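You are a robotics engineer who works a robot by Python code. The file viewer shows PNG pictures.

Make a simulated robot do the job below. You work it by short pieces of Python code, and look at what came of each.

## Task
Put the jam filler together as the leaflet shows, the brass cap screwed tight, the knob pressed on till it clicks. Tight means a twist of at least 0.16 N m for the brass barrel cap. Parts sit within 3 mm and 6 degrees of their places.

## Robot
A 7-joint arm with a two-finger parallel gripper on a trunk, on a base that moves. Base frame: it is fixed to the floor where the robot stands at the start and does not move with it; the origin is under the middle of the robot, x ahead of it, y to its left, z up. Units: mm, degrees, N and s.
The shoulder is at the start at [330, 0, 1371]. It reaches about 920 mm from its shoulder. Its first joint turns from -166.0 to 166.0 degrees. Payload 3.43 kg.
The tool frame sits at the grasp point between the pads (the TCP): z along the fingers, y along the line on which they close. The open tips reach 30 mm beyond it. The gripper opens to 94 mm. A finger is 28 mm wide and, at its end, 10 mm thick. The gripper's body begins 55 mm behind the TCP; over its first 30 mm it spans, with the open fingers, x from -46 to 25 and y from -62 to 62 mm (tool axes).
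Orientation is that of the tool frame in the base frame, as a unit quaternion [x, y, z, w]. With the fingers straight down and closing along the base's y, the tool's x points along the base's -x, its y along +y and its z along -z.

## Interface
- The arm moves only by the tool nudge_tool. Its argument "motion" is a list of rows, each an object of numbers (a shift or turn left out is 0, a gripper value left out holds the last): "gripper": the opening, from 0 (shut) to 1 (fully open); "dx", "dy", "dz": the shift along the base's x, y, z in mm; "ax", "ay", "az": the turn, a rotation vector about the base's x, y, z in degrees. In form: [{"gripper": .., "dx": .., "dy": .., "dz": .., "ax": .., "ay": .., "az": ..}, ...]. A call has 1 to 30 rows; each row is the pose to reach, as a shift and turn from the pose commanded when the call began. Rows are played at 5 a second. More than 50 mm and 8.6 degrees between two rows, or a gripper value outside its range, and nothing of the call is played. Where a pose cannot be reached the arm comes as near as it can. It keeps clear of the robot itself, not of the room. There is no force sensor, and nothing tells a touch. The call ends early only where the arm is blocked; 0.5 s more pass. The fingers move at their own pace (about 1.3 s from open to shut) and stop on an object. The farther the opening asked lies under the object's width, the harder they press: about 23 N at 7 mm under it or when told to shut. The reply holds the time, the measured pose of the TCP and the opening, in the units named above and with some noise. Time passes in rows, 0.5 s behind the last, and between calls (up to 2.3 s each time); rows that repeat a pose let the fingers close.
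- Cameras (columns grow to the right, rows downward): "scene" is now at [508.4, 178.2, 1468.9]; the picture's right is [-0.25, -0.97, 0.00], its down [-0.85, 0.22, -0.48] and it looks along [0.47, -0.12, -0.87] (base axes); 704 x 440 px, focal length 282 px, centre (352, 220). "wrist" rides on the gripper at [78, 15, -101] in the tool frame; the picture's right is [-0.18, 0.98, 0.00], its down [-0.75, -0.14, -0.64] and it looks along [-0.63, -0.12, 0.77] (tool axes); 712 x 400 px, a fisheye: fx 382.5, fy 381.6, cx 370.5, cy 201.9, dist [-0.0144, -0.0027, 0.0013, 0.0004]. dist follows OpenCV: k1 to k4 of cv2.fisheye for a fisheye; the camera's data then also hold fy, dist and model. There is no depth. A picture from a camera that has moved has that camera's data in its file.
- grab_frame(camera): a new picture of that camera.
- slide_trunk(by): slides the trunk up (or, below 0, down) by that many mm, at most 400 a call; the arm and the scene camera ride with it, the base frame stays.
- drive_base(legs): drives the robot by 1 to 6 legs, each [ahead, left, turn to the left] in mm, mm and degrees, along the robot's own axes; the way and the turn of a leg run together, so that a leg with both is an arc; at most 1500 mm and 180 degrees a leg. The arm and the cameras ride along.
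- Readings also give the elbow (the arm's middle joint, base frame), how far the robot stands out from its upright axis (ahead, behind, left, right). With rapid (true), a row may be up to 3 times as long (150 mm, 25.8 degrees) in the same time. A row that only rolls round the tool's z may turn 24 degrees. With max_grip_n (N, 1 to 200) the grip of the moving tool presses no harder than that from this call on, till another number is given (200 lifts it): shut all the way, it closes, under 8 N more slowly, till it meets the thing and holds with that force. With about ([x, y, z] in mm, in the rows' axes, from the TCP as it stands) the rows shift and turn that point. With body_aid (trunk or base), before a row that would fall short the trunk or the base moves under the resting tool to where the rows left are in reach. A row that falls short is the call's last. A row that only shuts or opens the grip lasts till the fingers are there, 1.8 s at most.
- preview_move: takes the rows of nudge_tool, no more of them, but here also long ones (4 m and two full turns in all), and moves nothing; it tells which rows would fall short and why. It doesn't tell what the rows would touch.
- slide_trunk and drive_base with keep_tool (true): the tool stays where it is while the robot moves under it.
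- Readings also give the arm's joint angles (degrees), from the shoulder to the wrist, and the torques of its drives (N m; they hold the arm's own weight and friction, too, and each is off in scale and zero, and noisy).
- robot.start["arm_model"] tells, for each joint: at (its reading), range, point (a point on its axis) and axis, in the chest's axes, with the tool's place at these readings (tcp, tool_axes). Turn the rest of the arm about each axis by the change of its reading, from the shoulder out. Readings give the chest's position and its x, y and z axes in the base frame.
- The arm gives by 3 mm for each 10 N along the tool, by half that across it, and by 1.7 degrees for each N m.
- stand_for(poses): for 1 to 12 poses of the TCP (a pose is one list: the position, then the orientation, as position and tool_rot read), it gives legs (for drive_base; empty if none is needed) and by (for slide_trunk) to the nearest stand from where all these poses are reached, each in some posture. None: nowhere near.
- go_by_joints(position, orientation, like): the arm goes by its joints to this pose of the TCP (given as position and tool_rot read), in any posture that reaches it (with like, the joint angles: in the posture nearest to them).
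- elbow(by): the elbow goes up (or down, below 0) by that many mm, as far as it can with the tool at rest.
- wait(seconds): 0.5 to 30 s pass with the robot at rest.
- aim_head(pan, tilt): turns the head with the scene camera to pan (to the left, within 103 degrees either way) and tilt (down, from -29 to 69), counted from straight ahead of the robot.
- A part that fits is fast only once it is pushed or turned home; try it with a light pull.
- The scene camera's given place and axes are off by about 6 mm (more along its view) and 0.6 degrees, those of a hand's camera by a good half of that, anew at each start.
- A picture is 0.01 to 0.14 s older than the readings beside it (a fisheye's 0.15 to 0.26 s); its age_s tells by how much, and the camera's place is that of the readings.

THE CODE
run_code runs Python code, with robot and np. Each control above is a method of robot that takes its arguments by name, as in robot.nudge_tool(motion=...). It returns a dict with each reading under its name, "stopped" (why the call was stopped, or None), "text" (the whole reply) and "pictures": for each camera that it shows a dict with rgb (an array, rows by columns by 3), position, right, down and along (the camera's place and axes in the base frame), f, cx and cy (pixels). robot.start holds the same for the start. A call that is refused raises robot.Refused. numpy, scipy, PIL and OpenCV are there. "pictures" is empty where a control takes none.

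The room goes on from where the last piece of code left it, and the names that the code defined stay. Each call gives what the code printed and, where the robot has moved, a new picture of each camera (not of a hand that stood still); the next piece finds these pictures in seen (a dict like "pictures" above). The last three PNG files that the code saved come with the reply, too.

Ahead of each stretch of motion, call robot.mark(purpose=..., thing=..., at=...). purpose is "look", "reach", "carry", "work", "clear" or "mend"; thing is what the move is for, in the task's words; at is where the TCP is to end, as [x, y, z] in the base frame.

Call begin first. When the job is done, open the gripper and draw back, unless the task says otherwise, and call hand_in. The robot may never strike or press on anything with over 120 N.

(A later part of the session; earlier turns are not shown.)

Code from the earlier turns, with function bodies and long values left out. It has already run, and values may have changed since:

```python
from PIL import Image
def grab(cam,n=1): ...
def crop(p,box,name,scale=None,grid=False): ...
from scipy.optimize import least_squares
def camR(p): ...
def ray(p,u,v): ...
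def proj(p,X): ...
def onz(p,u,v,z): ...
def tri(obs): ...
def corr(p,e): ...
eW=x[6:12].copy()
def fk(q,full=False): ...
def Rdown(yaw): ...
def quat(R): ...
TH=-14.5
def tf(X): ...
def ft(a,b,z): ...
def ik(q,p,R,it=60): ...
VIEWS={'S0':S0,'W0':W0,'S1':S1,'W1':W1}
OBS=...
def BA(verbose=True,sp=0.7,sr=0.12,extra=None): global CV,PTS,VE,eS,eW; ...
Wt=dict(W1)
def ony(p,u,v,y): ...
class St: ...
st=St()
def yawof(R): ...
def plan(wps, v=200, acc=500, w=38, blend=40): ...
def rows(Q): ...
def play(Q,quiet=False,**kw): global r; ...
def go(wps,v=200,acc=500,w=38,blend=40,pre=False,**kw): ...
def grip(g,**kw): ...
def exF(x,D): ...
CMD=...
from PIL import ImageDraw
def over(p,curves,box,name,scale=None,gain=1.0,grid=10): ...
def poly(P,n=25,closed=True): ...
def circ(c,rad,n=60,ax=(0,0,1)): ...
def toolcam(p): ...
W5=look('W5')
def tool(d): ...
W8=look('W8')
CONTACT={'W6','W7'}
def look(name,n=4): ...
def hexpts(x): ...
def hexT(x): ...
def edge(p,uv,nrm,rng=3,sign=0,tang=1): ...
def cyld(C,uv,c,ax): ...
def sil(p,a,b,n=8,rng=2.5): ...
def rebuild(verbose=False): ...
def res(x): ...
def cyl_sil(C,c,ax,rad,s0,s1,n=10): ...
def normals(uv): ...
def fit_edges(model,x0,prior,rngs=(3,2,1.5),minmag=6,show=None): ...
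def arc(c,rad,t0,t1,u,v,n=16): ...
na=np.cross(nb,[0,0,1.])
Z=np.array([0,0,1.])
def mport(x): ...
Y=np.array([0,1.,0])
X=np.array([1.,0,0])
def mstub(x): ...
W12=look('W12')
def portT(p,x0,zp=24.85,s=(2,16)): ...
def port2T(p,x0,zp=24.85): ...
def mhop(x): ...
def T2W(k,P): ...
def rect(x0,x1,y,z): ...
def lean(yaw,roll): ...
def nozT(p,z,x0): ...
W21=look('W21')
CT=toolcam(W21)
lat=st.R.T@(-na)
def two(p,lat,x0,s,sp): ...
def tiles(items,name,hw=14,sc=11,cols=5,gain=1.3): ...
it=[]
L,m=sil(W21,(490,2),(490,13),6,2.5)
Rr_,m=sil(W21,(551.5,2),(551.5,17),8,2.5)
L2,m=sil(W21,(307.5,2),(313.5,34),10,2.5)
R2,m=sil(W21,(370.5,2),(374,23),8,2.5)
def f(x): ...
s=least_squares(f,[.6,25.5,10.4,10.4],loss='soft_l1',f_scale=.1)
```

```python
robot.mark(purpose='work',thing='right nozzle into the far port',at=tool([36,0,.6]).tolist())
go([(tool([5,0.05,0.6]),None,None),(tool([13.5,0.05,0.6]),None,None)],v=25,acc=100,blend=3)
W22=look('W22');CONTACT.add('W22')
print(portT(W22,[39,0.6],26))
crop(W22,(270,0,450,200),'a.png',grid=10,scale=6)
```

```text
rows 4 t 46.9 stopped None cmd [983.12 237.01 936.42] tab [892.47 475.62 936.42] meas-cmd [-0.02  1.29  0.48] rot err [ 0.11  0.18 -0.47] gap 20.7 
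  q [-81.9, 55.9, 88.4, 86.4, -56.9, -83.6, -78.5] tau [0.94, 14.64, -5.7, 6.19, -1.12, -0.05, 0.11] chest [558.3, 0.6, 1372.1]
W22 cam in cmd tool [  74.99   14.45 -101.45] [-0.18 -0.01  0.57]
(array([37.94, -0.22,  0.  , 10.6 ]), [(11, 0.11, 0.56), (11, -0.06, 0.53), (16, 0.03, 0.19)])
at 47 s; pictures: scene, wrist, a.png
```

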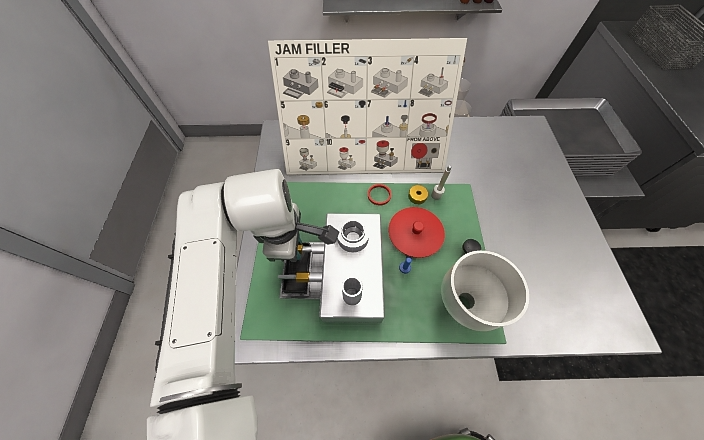

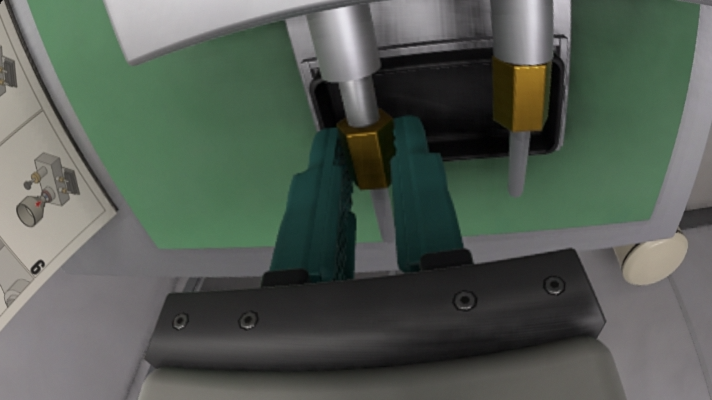

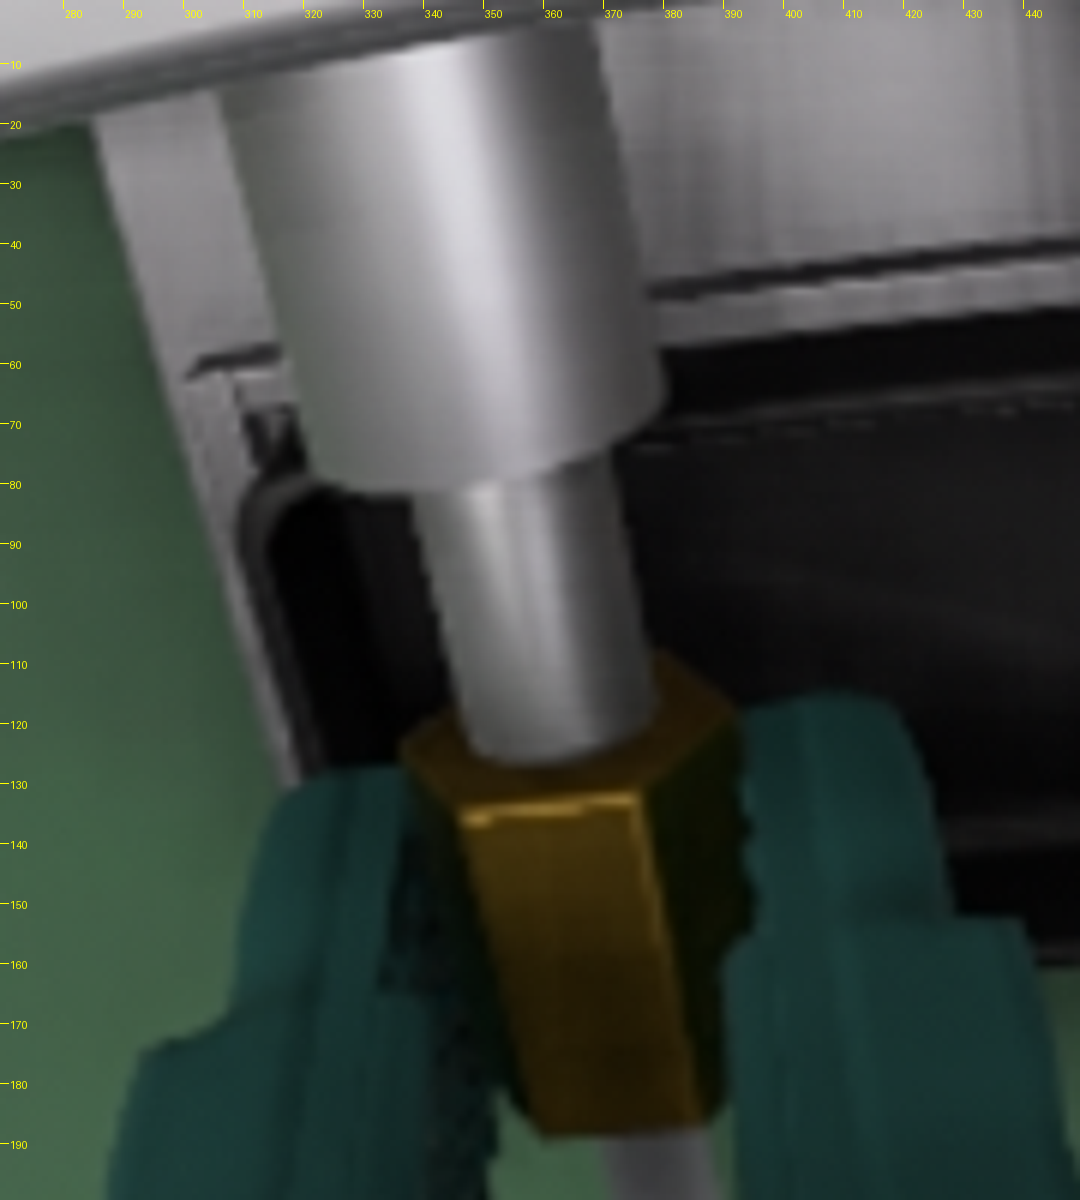

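```python
Q=[np.r_[st.R@[d,-0.3*min(1,d/8),0],0,0,0,0] for d in(2,7,12,17,21,24,24,21.5)]
play(Q)
W23=look('W23');CONTACT.add('W23')
crop((255*(W23['rgb']/255.)**.7).astype(np.uint8),(290,40,580,260),'a.png',grid=10,scale=5)
```

```text
rows 8 t 48.7 stopped None cmd [977.82 216.18 936.45] tab [892.55 454.12 936.45] meas-cmd [-1.62 -0.28  1.15] rot err [ 0.26  0.16 -0.37] gap 20.7 
  q [-82.2, 55.6, 89.9, 90.0, -56.2, -84.3, -82.2] tau [2.1, 12.9, -4.36, 5.29, -1.62, -0.18, 0.22] chest [558.3, 0.7, 1371.5]
W23 cam in cmd tool [  76.59   15.18 -101.19] [-0.15 -0.18  0.41]
at 49 s; pictures: scene, wrist, a.png
```

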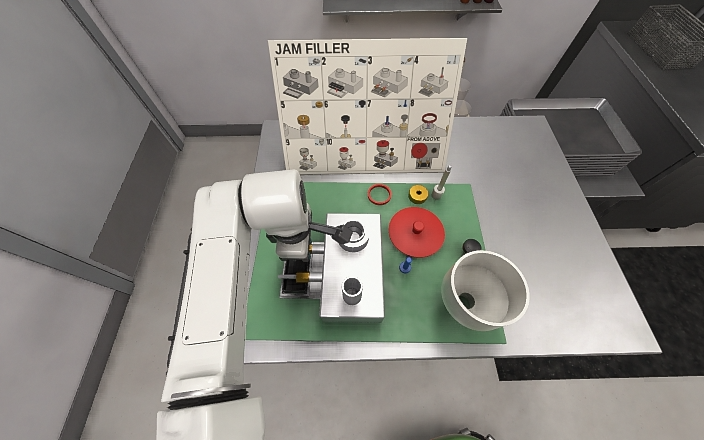

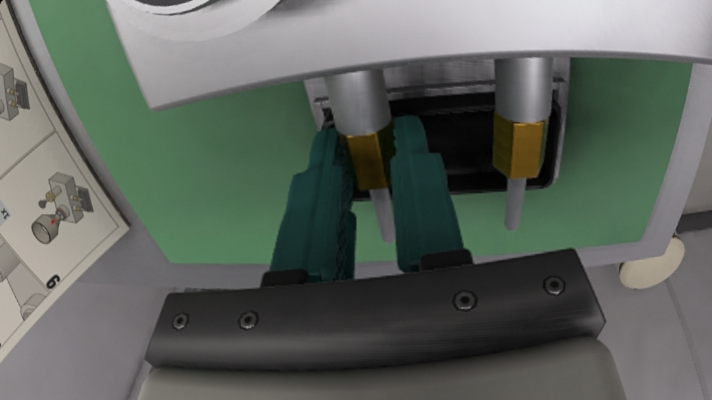

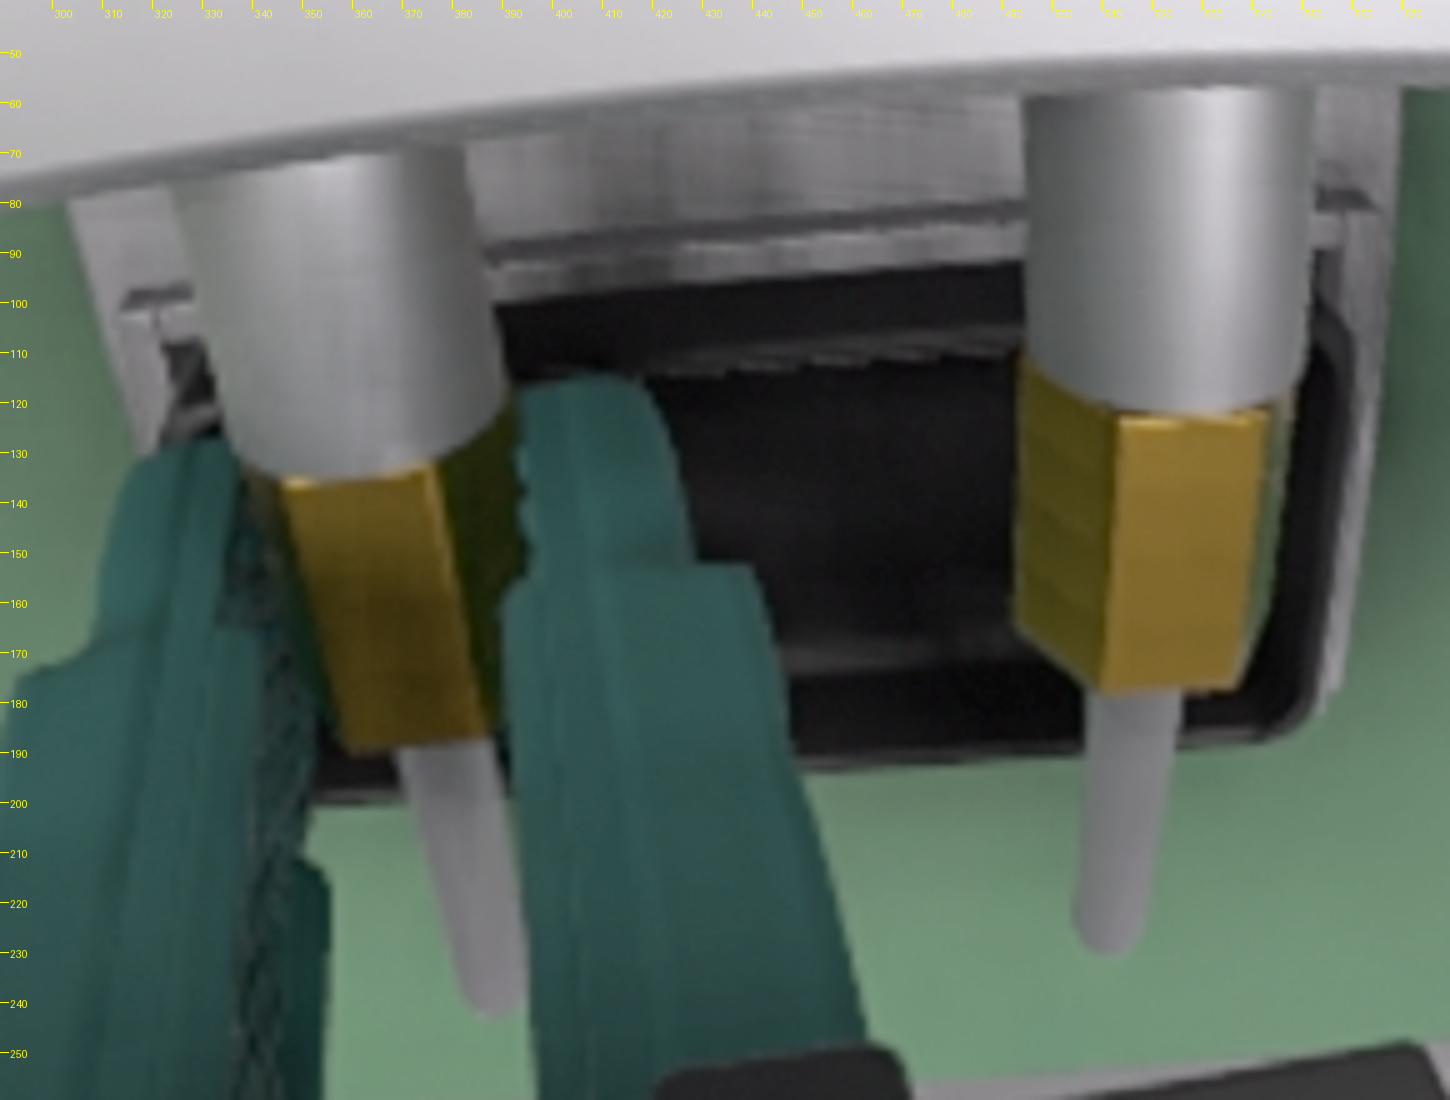

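```python
robot.mark(purpose='clear',thing='right nozzle',at=tool([0,0,-60]).tolist())
grip(34/94)
W24=look('W24')
OBS['W19']=dict(matNR=(116,134),boss=(659.7,298))
OBS['W21']=dict(matFL=(150.3,235.2),matNL=(653.3,202.2),leafL=(108.8,198.6),frO=(565.5,6.3))
OBS['W18']=dict(matFL=(111.3,286.8),matNL=(560.5,239),leafL=(72.3,256.7),frO=(432,84.5))
BA(verbose=False,extra=exF,sp=.5,sr=.12)
for k in('matNL','rod','cap','ring','barrel','boss','bodyNL','valve','knob','lidknob'):print(k,tf(PTS[k]))
def vsil(C,c,rad,z0,z1,n=8): return [(C,P) for P in cyl_sil(C,[c[0],c[1],0],Z,rad,z0,z1,n)]
def mpis(x):
    c=ft(x[0],x[1],0);M=[]
    for v in('W1','W2','S1','S0'):
        C=CV[v];M+=vsil(C,c,x[2],870,890)+vsil(C,c,x[3],915,962,10)+[(C,circ(c+[0,0,x[4]],x[2],20))]
    C=CV['W4'];M+=vsil(C,c,x[2],870,890)
    return M
x,rr=fit_edges(mpis,[1056.5,144,12.5,5,897],lambda x:[0],rngs=(2,1.5,1.5));print(x,rr)
over(CV['W2'],[P for C,P in mpis(x) if C is CV['W2']]+[circ(ft(x[0],x[1],866.6),x[2])],(115,190,205,275),'a.png')
crop(W5,(80,340,140,400),'b.png',grid=10,scale=14)
crop(W8,(110,350,170,400),'c.png',grid=10,scale=14)
```

```text
rows 1 t 50.4 stopped None cmd [977.82 216.18 936.45] tab [892.55 454.12 936.45] meas-cmd [-0.52  1.52 -1.55] rot err [ 0.26  0.16 -0.37] gap 34.9 
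  q [-82.3, 55.5, 90.0, 89.9, -56.1, -84.2, -82.1] tau [-0.23, 16.3, -6.51, 4.92, -1.06, 0.23, 0.21] chest [558.4, 0.6, 1371.5]
W24 cam in cmd tool [ 75.16  13.87 -99.55] [-0.14 -0.18  0.44]
cost 81.84449116301253 444
eS [ 5.75  6.58  6.35 -0.51 -0.06  0.25] [1.45 1.47 0.99 0.14 0.14 0.12]
eW [-0.78 -2.96 -3.99 -0.1  -0.03  0.1 ] [0.32 0.42 0.41 0.1  0.08 0.08]
S0 [ 0.    0.08 -0.3  -0.01  0.01  0.02] rms 0.3 []
W0 [-0.04  0.36  0.06 -0.19 -0.04  0.07] rms 0.32 []
S1 [ 0.07 -0.    0.33 -0.02 -0.01 -0.  ] rms 0.29 []
W1 [ 0.07 -0.15 -0.23  0.08 -0.    0.11] rms 0.29 []
W2 [-0.3  -0.24  0.41  0.13  0.05 -0.05] rms 0.31 []
W3 [-0.19  0.84 -0.38 -0.21 -0.05  0.07] rms 0.35 []
W4 [ 0.19 -0.54  0.32  0.09  0.04 -0.06] rms 0.32 []
W8 [-0.49  0.29 -0.26 -0.07 -0.14  0.01] rms 0.49 [('frO', [-1.1, 1.7])]
W5 [ 0.74 -0.23 -0.3   0.01 -0.03  0.08] rms 0.38 []
W6 [ 0.02  0.06 -0.34  0.04 -0.01  0.01] rms 0.34 []
W7 [ 0.14 -0.53 -0.25  0.08  0.02  0.03] rms 0.26 []
W10 [ 0.21  0.12 -0.11 -0.01  0.02 -0.05] rms 0.28 []
W9 [-0.1  -0.16  0.53 -0.01  0.02  0.15] rms 0.45 []
W19 [ 0.02  0.41 -0.03 -0.09  0.02 -0.05] rms 0.18 []
W21 [-0.04  0.23  0.1  -0.06  0.03  0.01] rms 0.18 []
W18 [-0.65 -0.47  0.42  0.17 -0.01 -0.08] rms 0.41 []
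matNL [723.56 573.78 865.44]
rod [1056.04  144.16  981.55]
cap [1054.72  190.01  884.79]
ring [1058.15  285.25  873.79]
barrel [793.89 353.95 991.65]
boss [914.09 351.61 959.77]
bodyNL [756.89 411.85 925.45]
valve [867.65 238.5  917.23]
knob [906.47  92.99 893.39]
lidknob [954.6  204.93 900.43]
[1056.65  142.86   12.49    5.75  896.38] [(8, -0.14, 0.51), (8, 0.03, 0.65), (10, 0.2, 0.05), (10, 0.19, 0.11), (18, -0.28, 0.14), (8, -0.23, 0.4), (8, -0.07, 0.51), (10, 0.15, 0.13), (10, 0.19, 0.06), (20, -0.18, 0.31), (8, 0.62, 0.47), (8, -0.31, 0.61), (10, -0.09, 0.09), (10, -0.1, 0.13), (20, -0.14, 0.51), (8, 1.07, 0.58), (8, -1.21, 0.35), (10, -0.24, 0.09), (10, -0.3, 0.1), (20, 0.01, 0.9), (0, 0, 0), (8, 0.09, 0.14)]
at 50 s; pictures: scene, wrist, a.png, b.png, c.png
```

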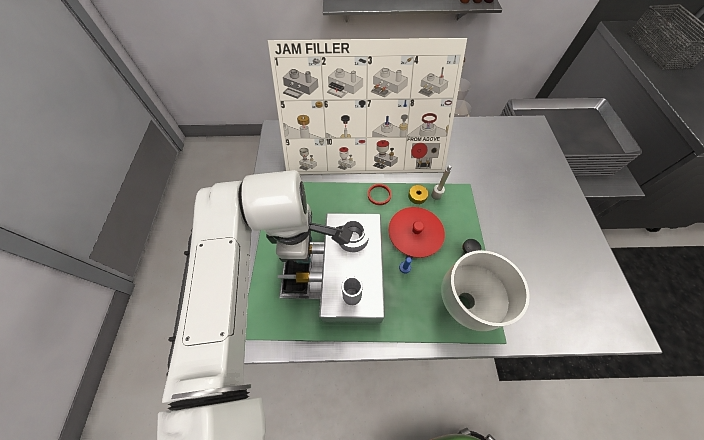

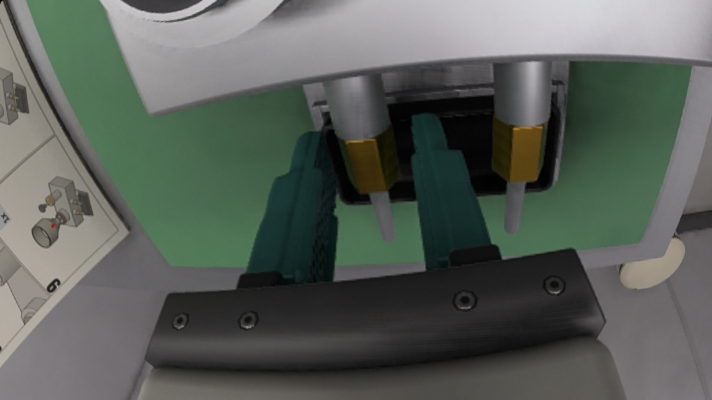

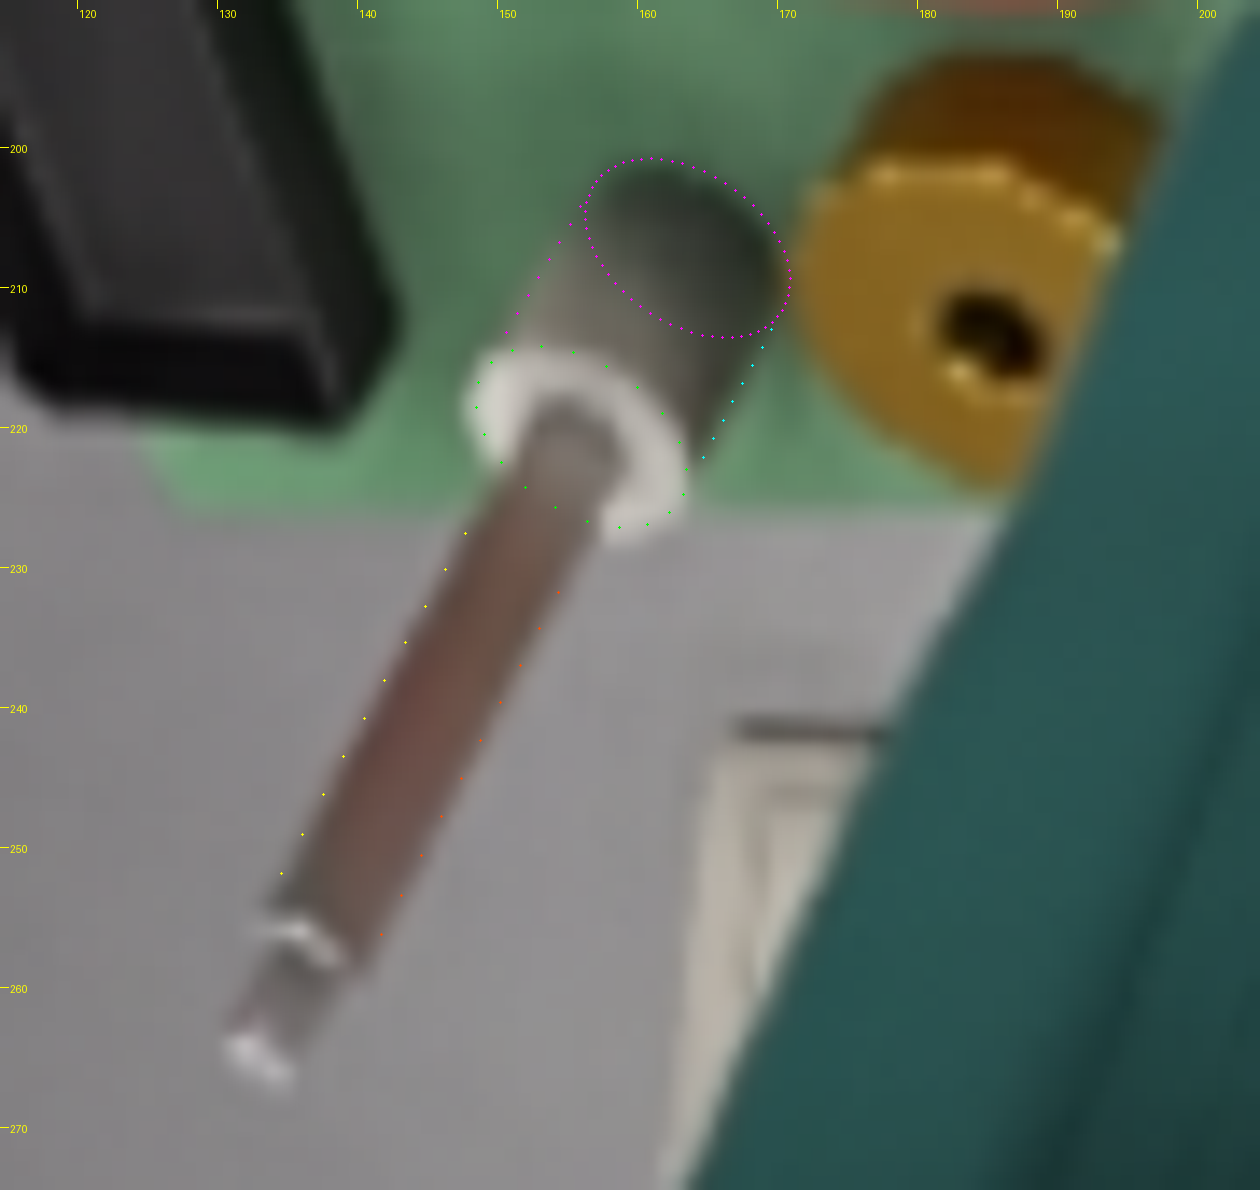

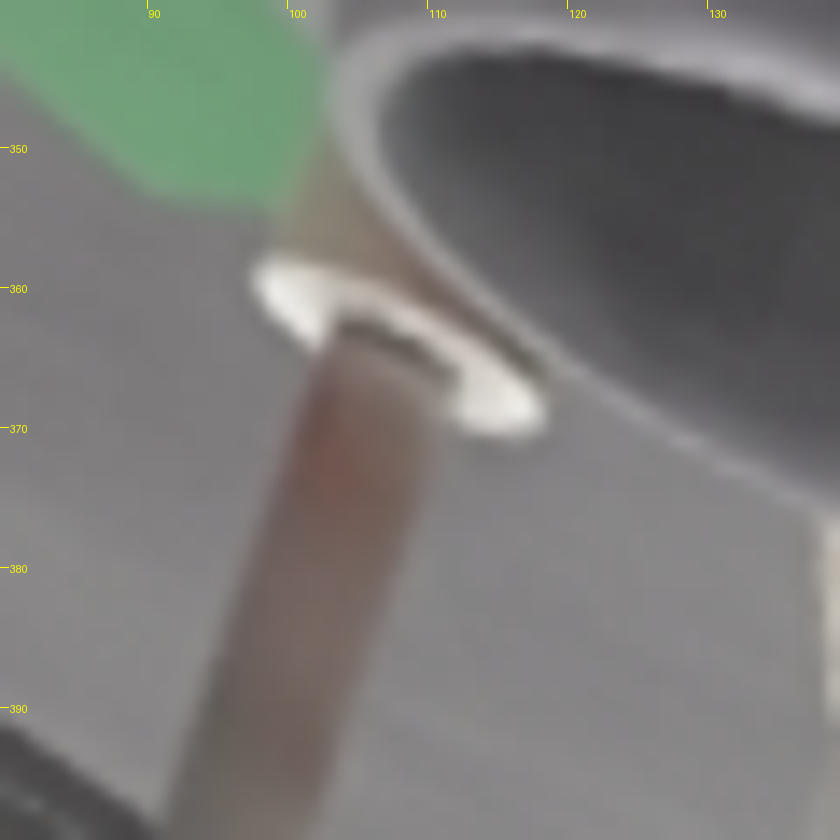

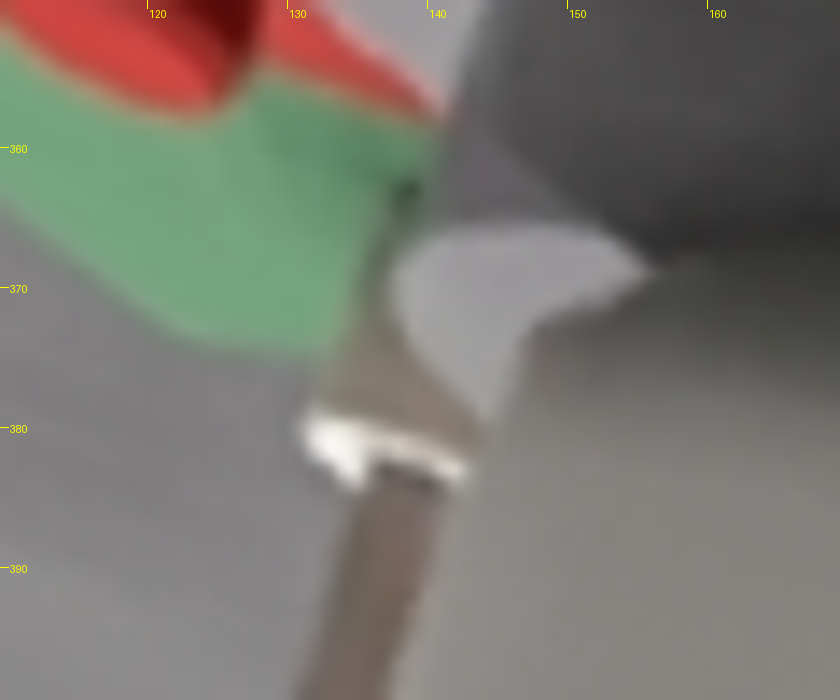

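```python
robot.mark(purpose='reach',thing='piston',at=ft(1056.6,143,978).tolist())
go([(tool([0,0,-32]),None,None),(ft(900,450,1035),lean(60,4),None),(ft(1054,143,1045),TH,None),(ft(1055,143,1022),None,None)],v=200,w=41,blend=[15,40,25])
W25=look('W25')
crop(W25,(280,0,560,260),'a.png',grid=10,scale=5)
```

```text
rows 15 t 53.9 stopped None cmd [1057.2  -125.71 1022.  ] tab [1055.  143. 1022.] meas-cmd [-1.   -0.29  0.2 ] rot err [-0.01 -0.11 -0.2 ] gap 34.9 
  q [-31.2, 69.3, 87.8, 83.1, -69.2, -89.7, -36.7] tau [-0.81, 19.32, -8.15, 2.79, -0.78, 0.08, 0.05] chest [558.4, 0.4, 1372.3]
W25 cam in cmd tool [  78.52   16.06 -100.8 ] [-0.09 -0.02  0.26]
at 54 s; pictures: scene, wrist, a.png
```

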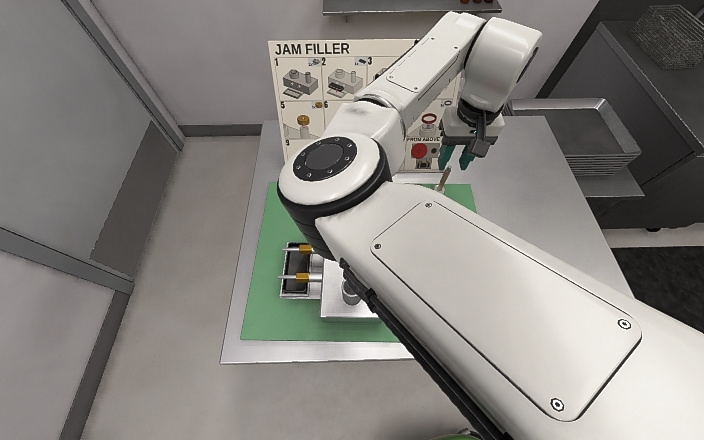

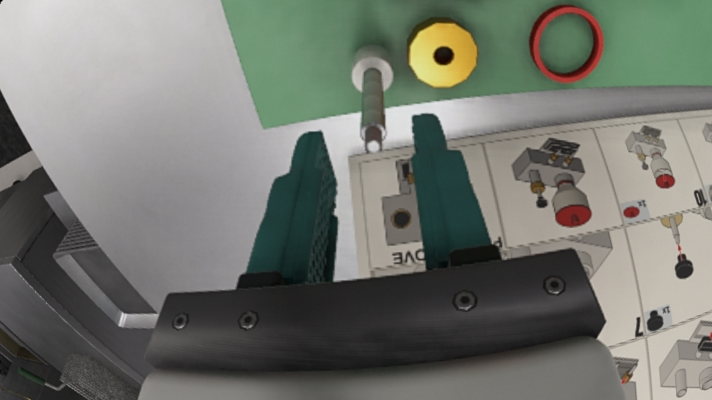

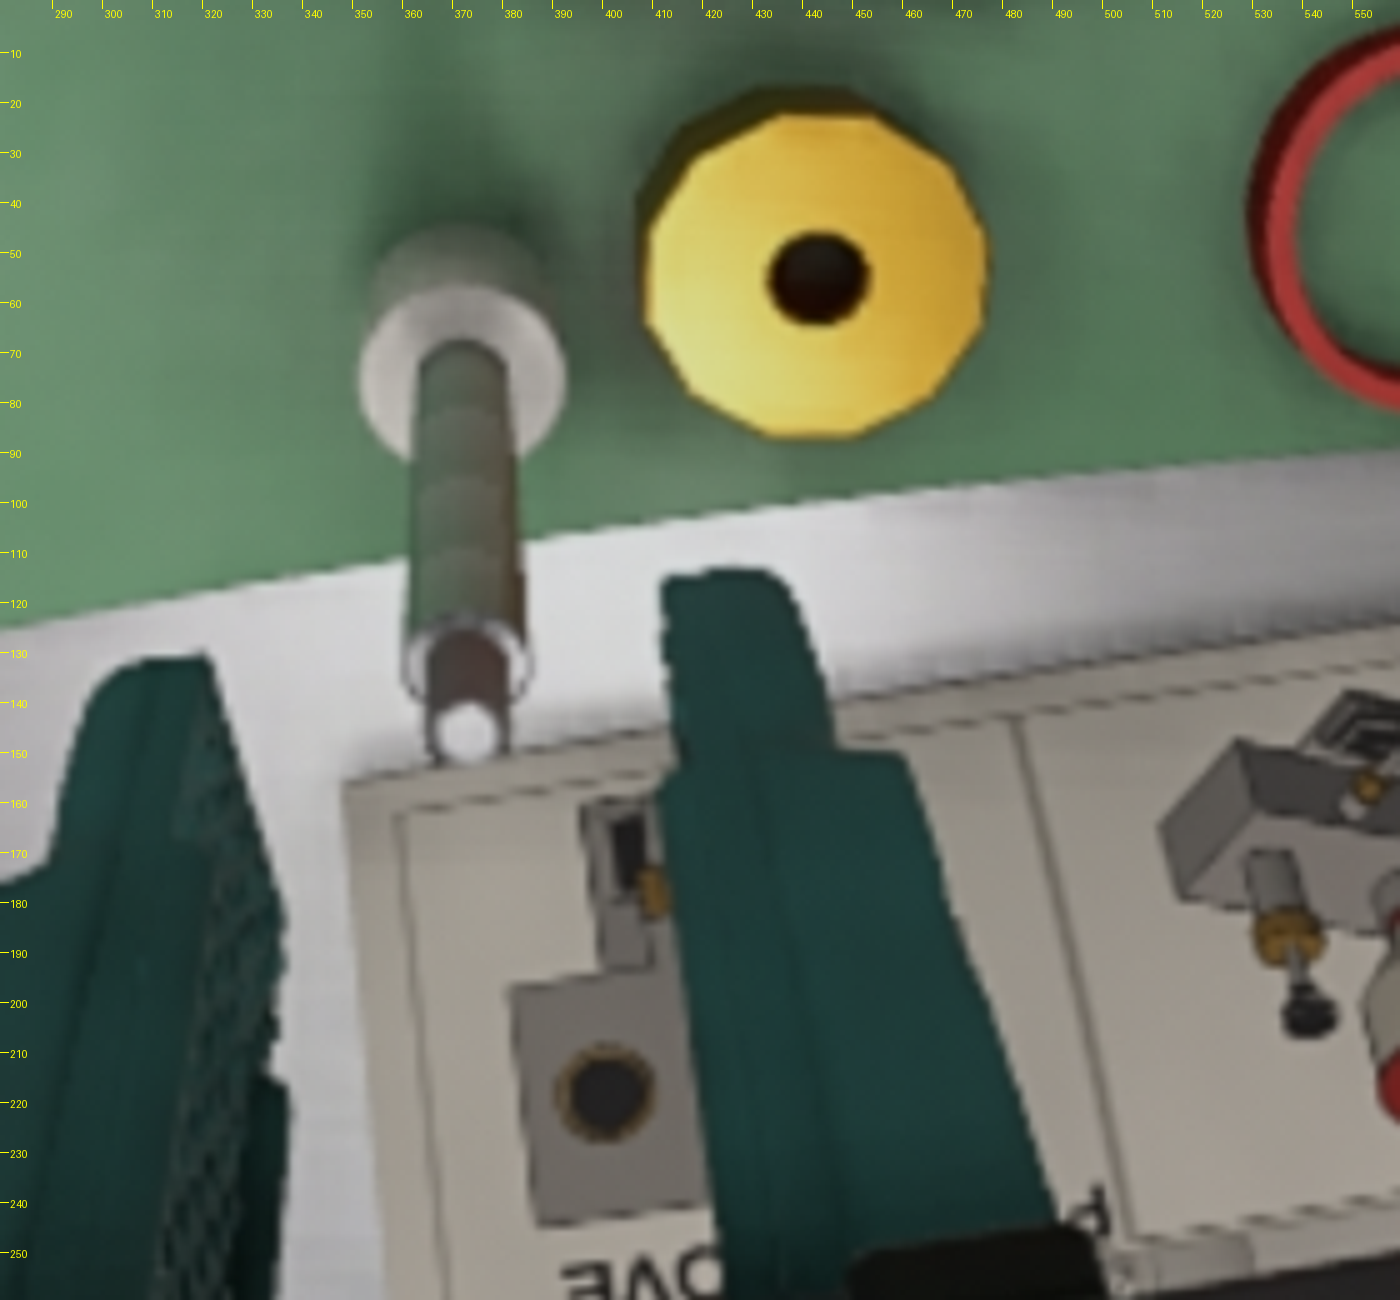

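```python
OBS['W25']=dict(matFR=(262.7,128.7),leafR=(347.7,156),cap=(443.3,55),ring=(568.5,45),rod=(373.3,145.5))
BA(verbose=False,extra=exF,sp=.5,sr=.12)
for k in('matFR','rod','cap','ring'):print(k,tf(PTS[k]))
C=CV['W25']
def mpis2(x):
    c=ft(x[0],x[1],0);M=vsil(C,c,x[2],915,962,10)+[(C,arc(c+[0,0,x[4]],x[3],40,320,ft(1,0,0),ft(0,1,0),24)),(C,circ(c+[0,0,x[5]],x[6],16))]
    for v in('W1','W2'): M+=vsil(CV[v],c,x[2],915,962,10)
    return M
x,rr=fit_edges(mpis2,[1056.3,143.8,5.4,12.7,896.5,982,2.7],lambda x:[0],rngs=(2,1.5,1.5));print(x,rr);PIS=x.copy()
over(C,[P for CC,P in mpis2(x) if CC is C]+[circ(ft(x[0],x[1],866.6),x[3]),circ(ft(x[0],x[1],970),x[2],30)],(335,35,415,165),'a.png')
def ngon(c,R,ph,n=12,k=4):
    t=np.radians(ph+np.arange(n+1)*360/n);V=np.array(c)+R*np.c_[np.cos(t),np.sin(t),0*t]
    return [np.linspace(V[i],V[i+1],k+2)[1:-1] for i in range(n)]
def mcap(x):
    c=ft(*x[:3]);M=[]
    for v in('W25','W3','W4'): M+=[(CV[v],P) for P in ngon(c,x[3],x[4])]+[(CV[v],circ(c,x[5],20))]
    return M
vx=onz(C,453.5,22.3,PTS['cap'][2])-PTS['cap'];print(np.degrees(np.arctan2(vx[1],vx[0])),np.linalg.norm(vx))
x,rr=fit_edges(mcap,[*tf(PTS['cap']),np.linalg.norm(vx),np.degrees(np.arctan2(vx[1],vx[0])),6.5],lambda x:[0],rngs=(2,1.5,1.5));print(x);CAP=x.copy()
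over(CV['W4'],[P for CC,P in mcap(x) if CC is CV['W4']]+[np.vstack(ngon(ft(x[0],x[1],866.6),x[3],x[4]))],(540,110,670,240),'b.png')
def mring(x):
    c=ft(*x[:3]);M=[]
    for v in('W25','W3'): M+=[(CV[v],circ(c,x[3],40)),(CV[v],circ(c,x[4],40))]
    return M
x,rr=fit_edges(mring,[*tf(PTS['ring']),27,23.5],lambda x:[0],rngs=(2,1.5,1.5));print(x,rr);RING=x.copy()
over(CV['W3'],[P for CC,P in mring(x) if CC is CV['W3']]+[circ(ft(x[0],x[1],866.6),x[3])],(620,60,712,170),'c.png')
```

```text
cost 84.8815107901756 460
eS [ 6.    6.59  5.93 -0.49 -0.07  0.22] [1.44 1.45 0.94 0.14 0.14 0.11]
eW [-0.84 -3.03 -4.04 -0.1  -0.02  0.06] [0.31 0.42 0.41 0.09 0.08 0.07]
S0 [ 0.02  0.1  -0.31 -0.02  0.01  0.02] rms 0.3 []
W0 [-0.03  0.36  0.03 -0.18 -0.04  0.07] rms 0.32 []
S1 [ 0.06 -0.02  0.34 -0.02 -0.02 -0.  ] rms 0.29 []
W1 [ 0.12 -0.17 -0.3   0.08  0.01  0.09] rms 0.3 []
W2 [-0.3  -0.21  0.38  0.12  0.06 -0.06] rms 0.31 []
W3 [-0.15  1.03 -0.55 -0.26 -0.02  0.07] rms 0.44 []
W4 [ 0.25 -0.35  0.19  0.05  0.05 -0.06] rms 0.27 []
W8 [-0.5   0.29 -0.25 -0.07 -0.13  0.01] rms 0.48 [('frO', [-1.1, 1.7])]
W5 [ 0.74 -0.18 -0.25  0.   -0.03  0.07] rms 0.38 []
W6 [ 0.03  0.08 -0.32  0.04 -0.01  0.01] rms 0.33 []
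W7 [ 0.15 -0.51 -0.23  0.07  0.02  0.03] rms 0.25 []
W10 [ 0.18  0.13 -0.1  -0.    0.02 -0.05] rms 0.28 []
W9 [-0.11 -0.21  0.53 -0.    0.02  0.15] rms 0.45 []
W19 [ 0.01  0.52  0.03 -0.12  0.02 -0.04] rms 0.2 []
W21 [-0.06  0.23  0.14 -0.06  0.02  0.01] rms 0.18 []
W18 [-0.67 -0.48  0.44  0.17 -0.01 -0.08] rms 0.41 []
W25 [-0.14 -0.36  0.15  0.07 -0.08  0.  ] rms 0.23 []
matFR [1094.41   48.43  865.25]
rod [1057.93  142.92  980.41]
cap [1054.65  190.06  885.21]
ring [1058.28  285.54  874.18]
[1057.58  142.65    5.9    12.97  896.    981.41    2.69] [(10, -0.16, 0.39), (10, 0.14, 0.22), (24, 0.01, 0.25), (16, -0.01, 0.36), (10, 0.1, 0.05), (10, -0.05, 0.11), (10, 0.1, 0.12), (10, -0.1, 0.08)]
143.0047343992766 23.599152794040414
[1054.55  189.82  885.47   23.26  141.43    6.39]
[1056.8   283.73  876.54   27.42   24.56] [(40, 0.22, 1.01), (40, 0.37, 1.22), (40, -0.45, 1.12), (40, -0.52, 0.85)]
at 54 s; pictures: a.png, b.png, c.png
```

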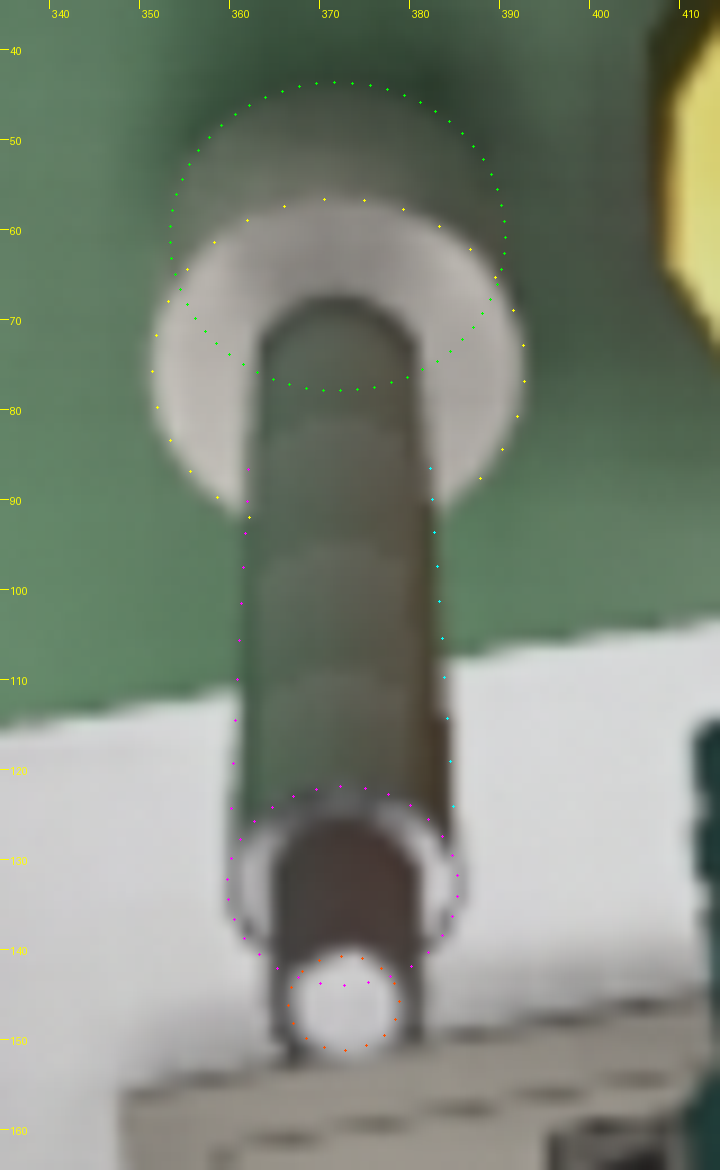

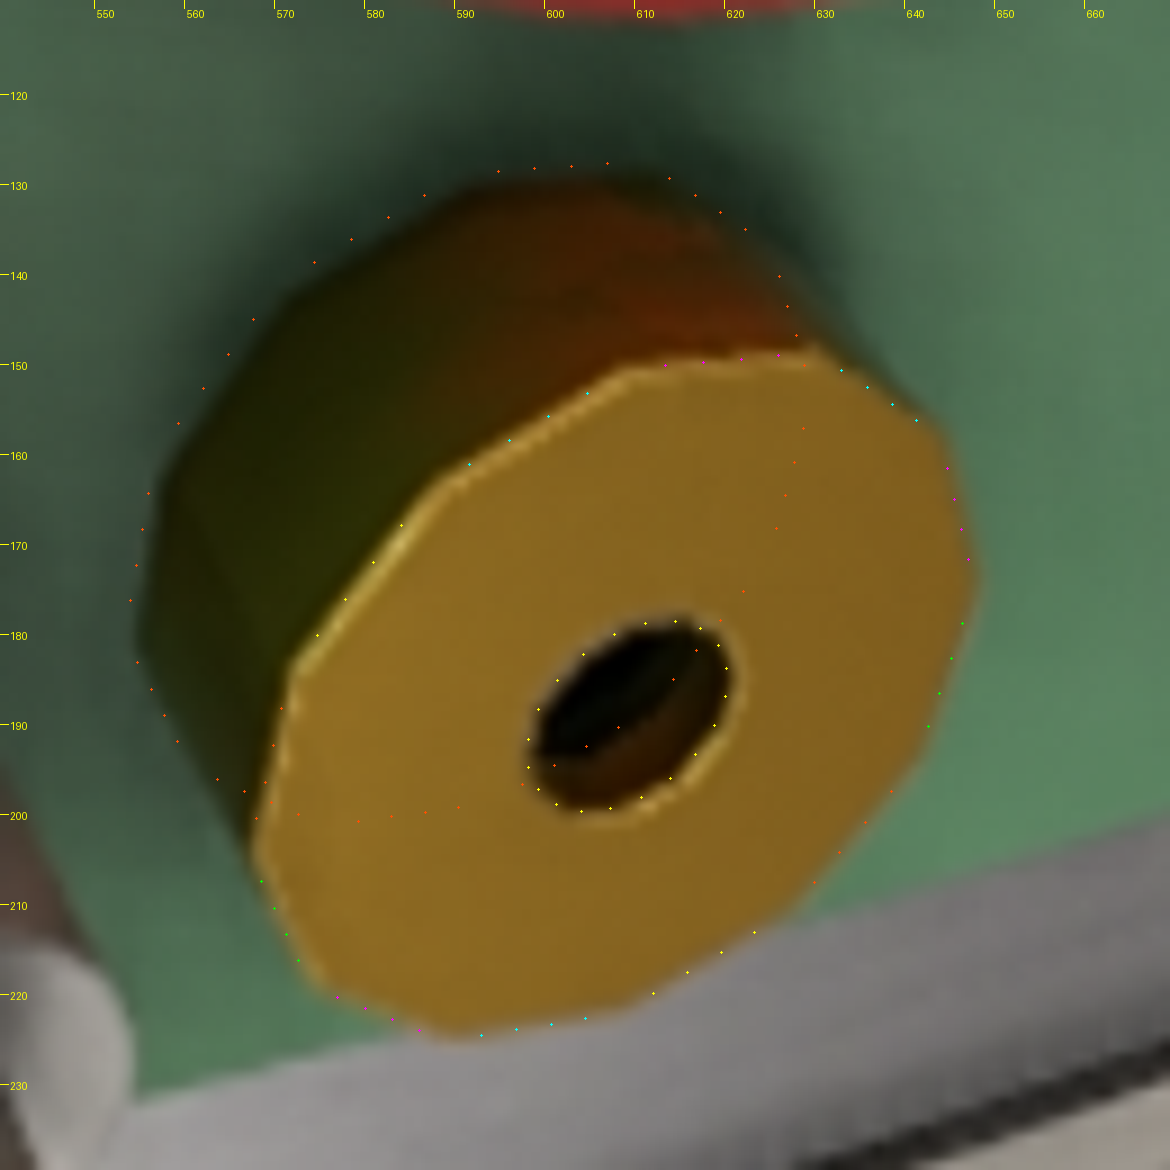

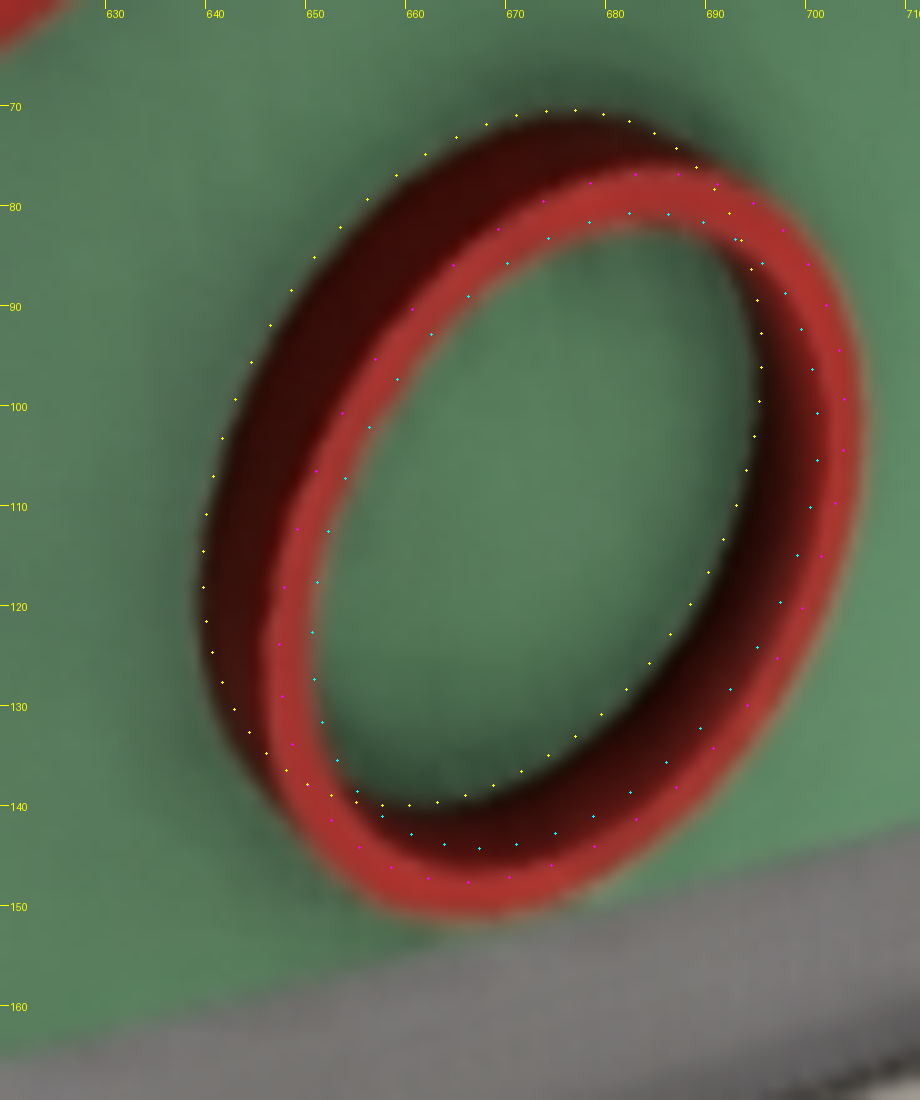

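```python
def w2t(v,P,C=None):
    C=CV[v] if C is None else C;CT=corr(Wt,eW);return CT['position']+camR(CT)@camR(C).T@(np.array(P)-C['position'])
def w2cmd(v,P,C=None): return CMD[v][0]+CMD[v][1]@w2t(v,P,C)
pp=w2cmd('W25',ft(PIS[0],PIS[1],960));print(tf(pp))
g=np.r_[pp[:2],978]
go([(g+[0,0,20],None,28/94),(g,None,None)],v=100,acc=300,blend=10)
grip(0)
W26=look('W26')
crop((255*(W26['rgb']/255.)**.8).astype(np.uint8),(300,40,460,280),'a.png',grid=10,scale=5)
def mbar(x):
    c=ft(*x[:3]);M=[]
    for v in('W2','W1','W8','S1'): M+=[(CV[v],circ(c,x[3],30))]
    M+=[(CV['W19'],circ(c,x[3],60)),(CV['W19'],circ(c,x[4],60)),(CV['W8'],circ(c,x[4],30))]
    for v in('W2','W8','W19','W5'): M+=vsil(CV[v],c,x[4],935,980)
    return M
x,rr=fit_edges(mbar,[794,354,991.3,14.3,17.2],lambda x:[0],rngs=(2,1.5,1.5));print(x,rr);BAR=x.copy()
over(CV['W8'],[P for CC,P in mbar(x) if CC is CV['W8']],(10,235,120,370),'b.png')
over(CV['W19'],[P for CC,P in mbar(x) if CC is CV['W19']],(570,0,712,220),'c.png')
```

```text
[1058.34  142.93  960.53]
rows 4 t 54.9 stopped None cmd [1060.41 -126.61  978.  ] tab [1058.34  142.93  978.  ] meas-cmd [ 0.19 -0.29  0.2 ] rot err [-0.11  0.01 -0.2 ] gap 27.6 
  q [-30.3, 65.8, 89.2, 78.9, -66.1, -86.3, -34.4] tau [-0.9, 19.59, -7.78, 4.06, -0.83, 0.15, 0.13] chest [558.5, 0.4, 1372.3]
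rows 1 t 55.9 stopped None cmd [1060.41 -126.61  978.  ] tab [1058.34  142.93  978.  ] meas-cmd [ 0.29 -0.29 -0.2 ] rot err [ 0.   0.  -0.2] gap 10.5 
  q [-30.3, 65.8, 89.2, 78.9, -66.0, -86.3, -34.3] tau [-0.28, 18.79, -7.19, 3.44, -0.86, -0.04, 0.27] chest [558.4, 0.4, 1372.3]
W26 cam in cmd tool [  76.65   14.37 -101.5 ] [-0.09  0.11  0.4 ]
[794.18 353.73 991.54  14.57  17.64] [(30, 0.09, 0.22), (30, 0.2, 0.24), (30, 0.74, 0.9), (30, 0.19, 0.24), (24, -0.84, 0.82), (22, 0.66, 0.64), (30, 0.9, 0.7), (6, -0.03, 0.11), (8, 0.31, 0.24), (8, -0.12, 0.09), (8, 0.51, 0.06), (8, -0.77, 0.05), (5, 0.37, 0.04), (0, 0, 0), (5, 0.61, 0.06)]
at 56 s; pictures: scene, wrist, a.png, b.png, c.png
```

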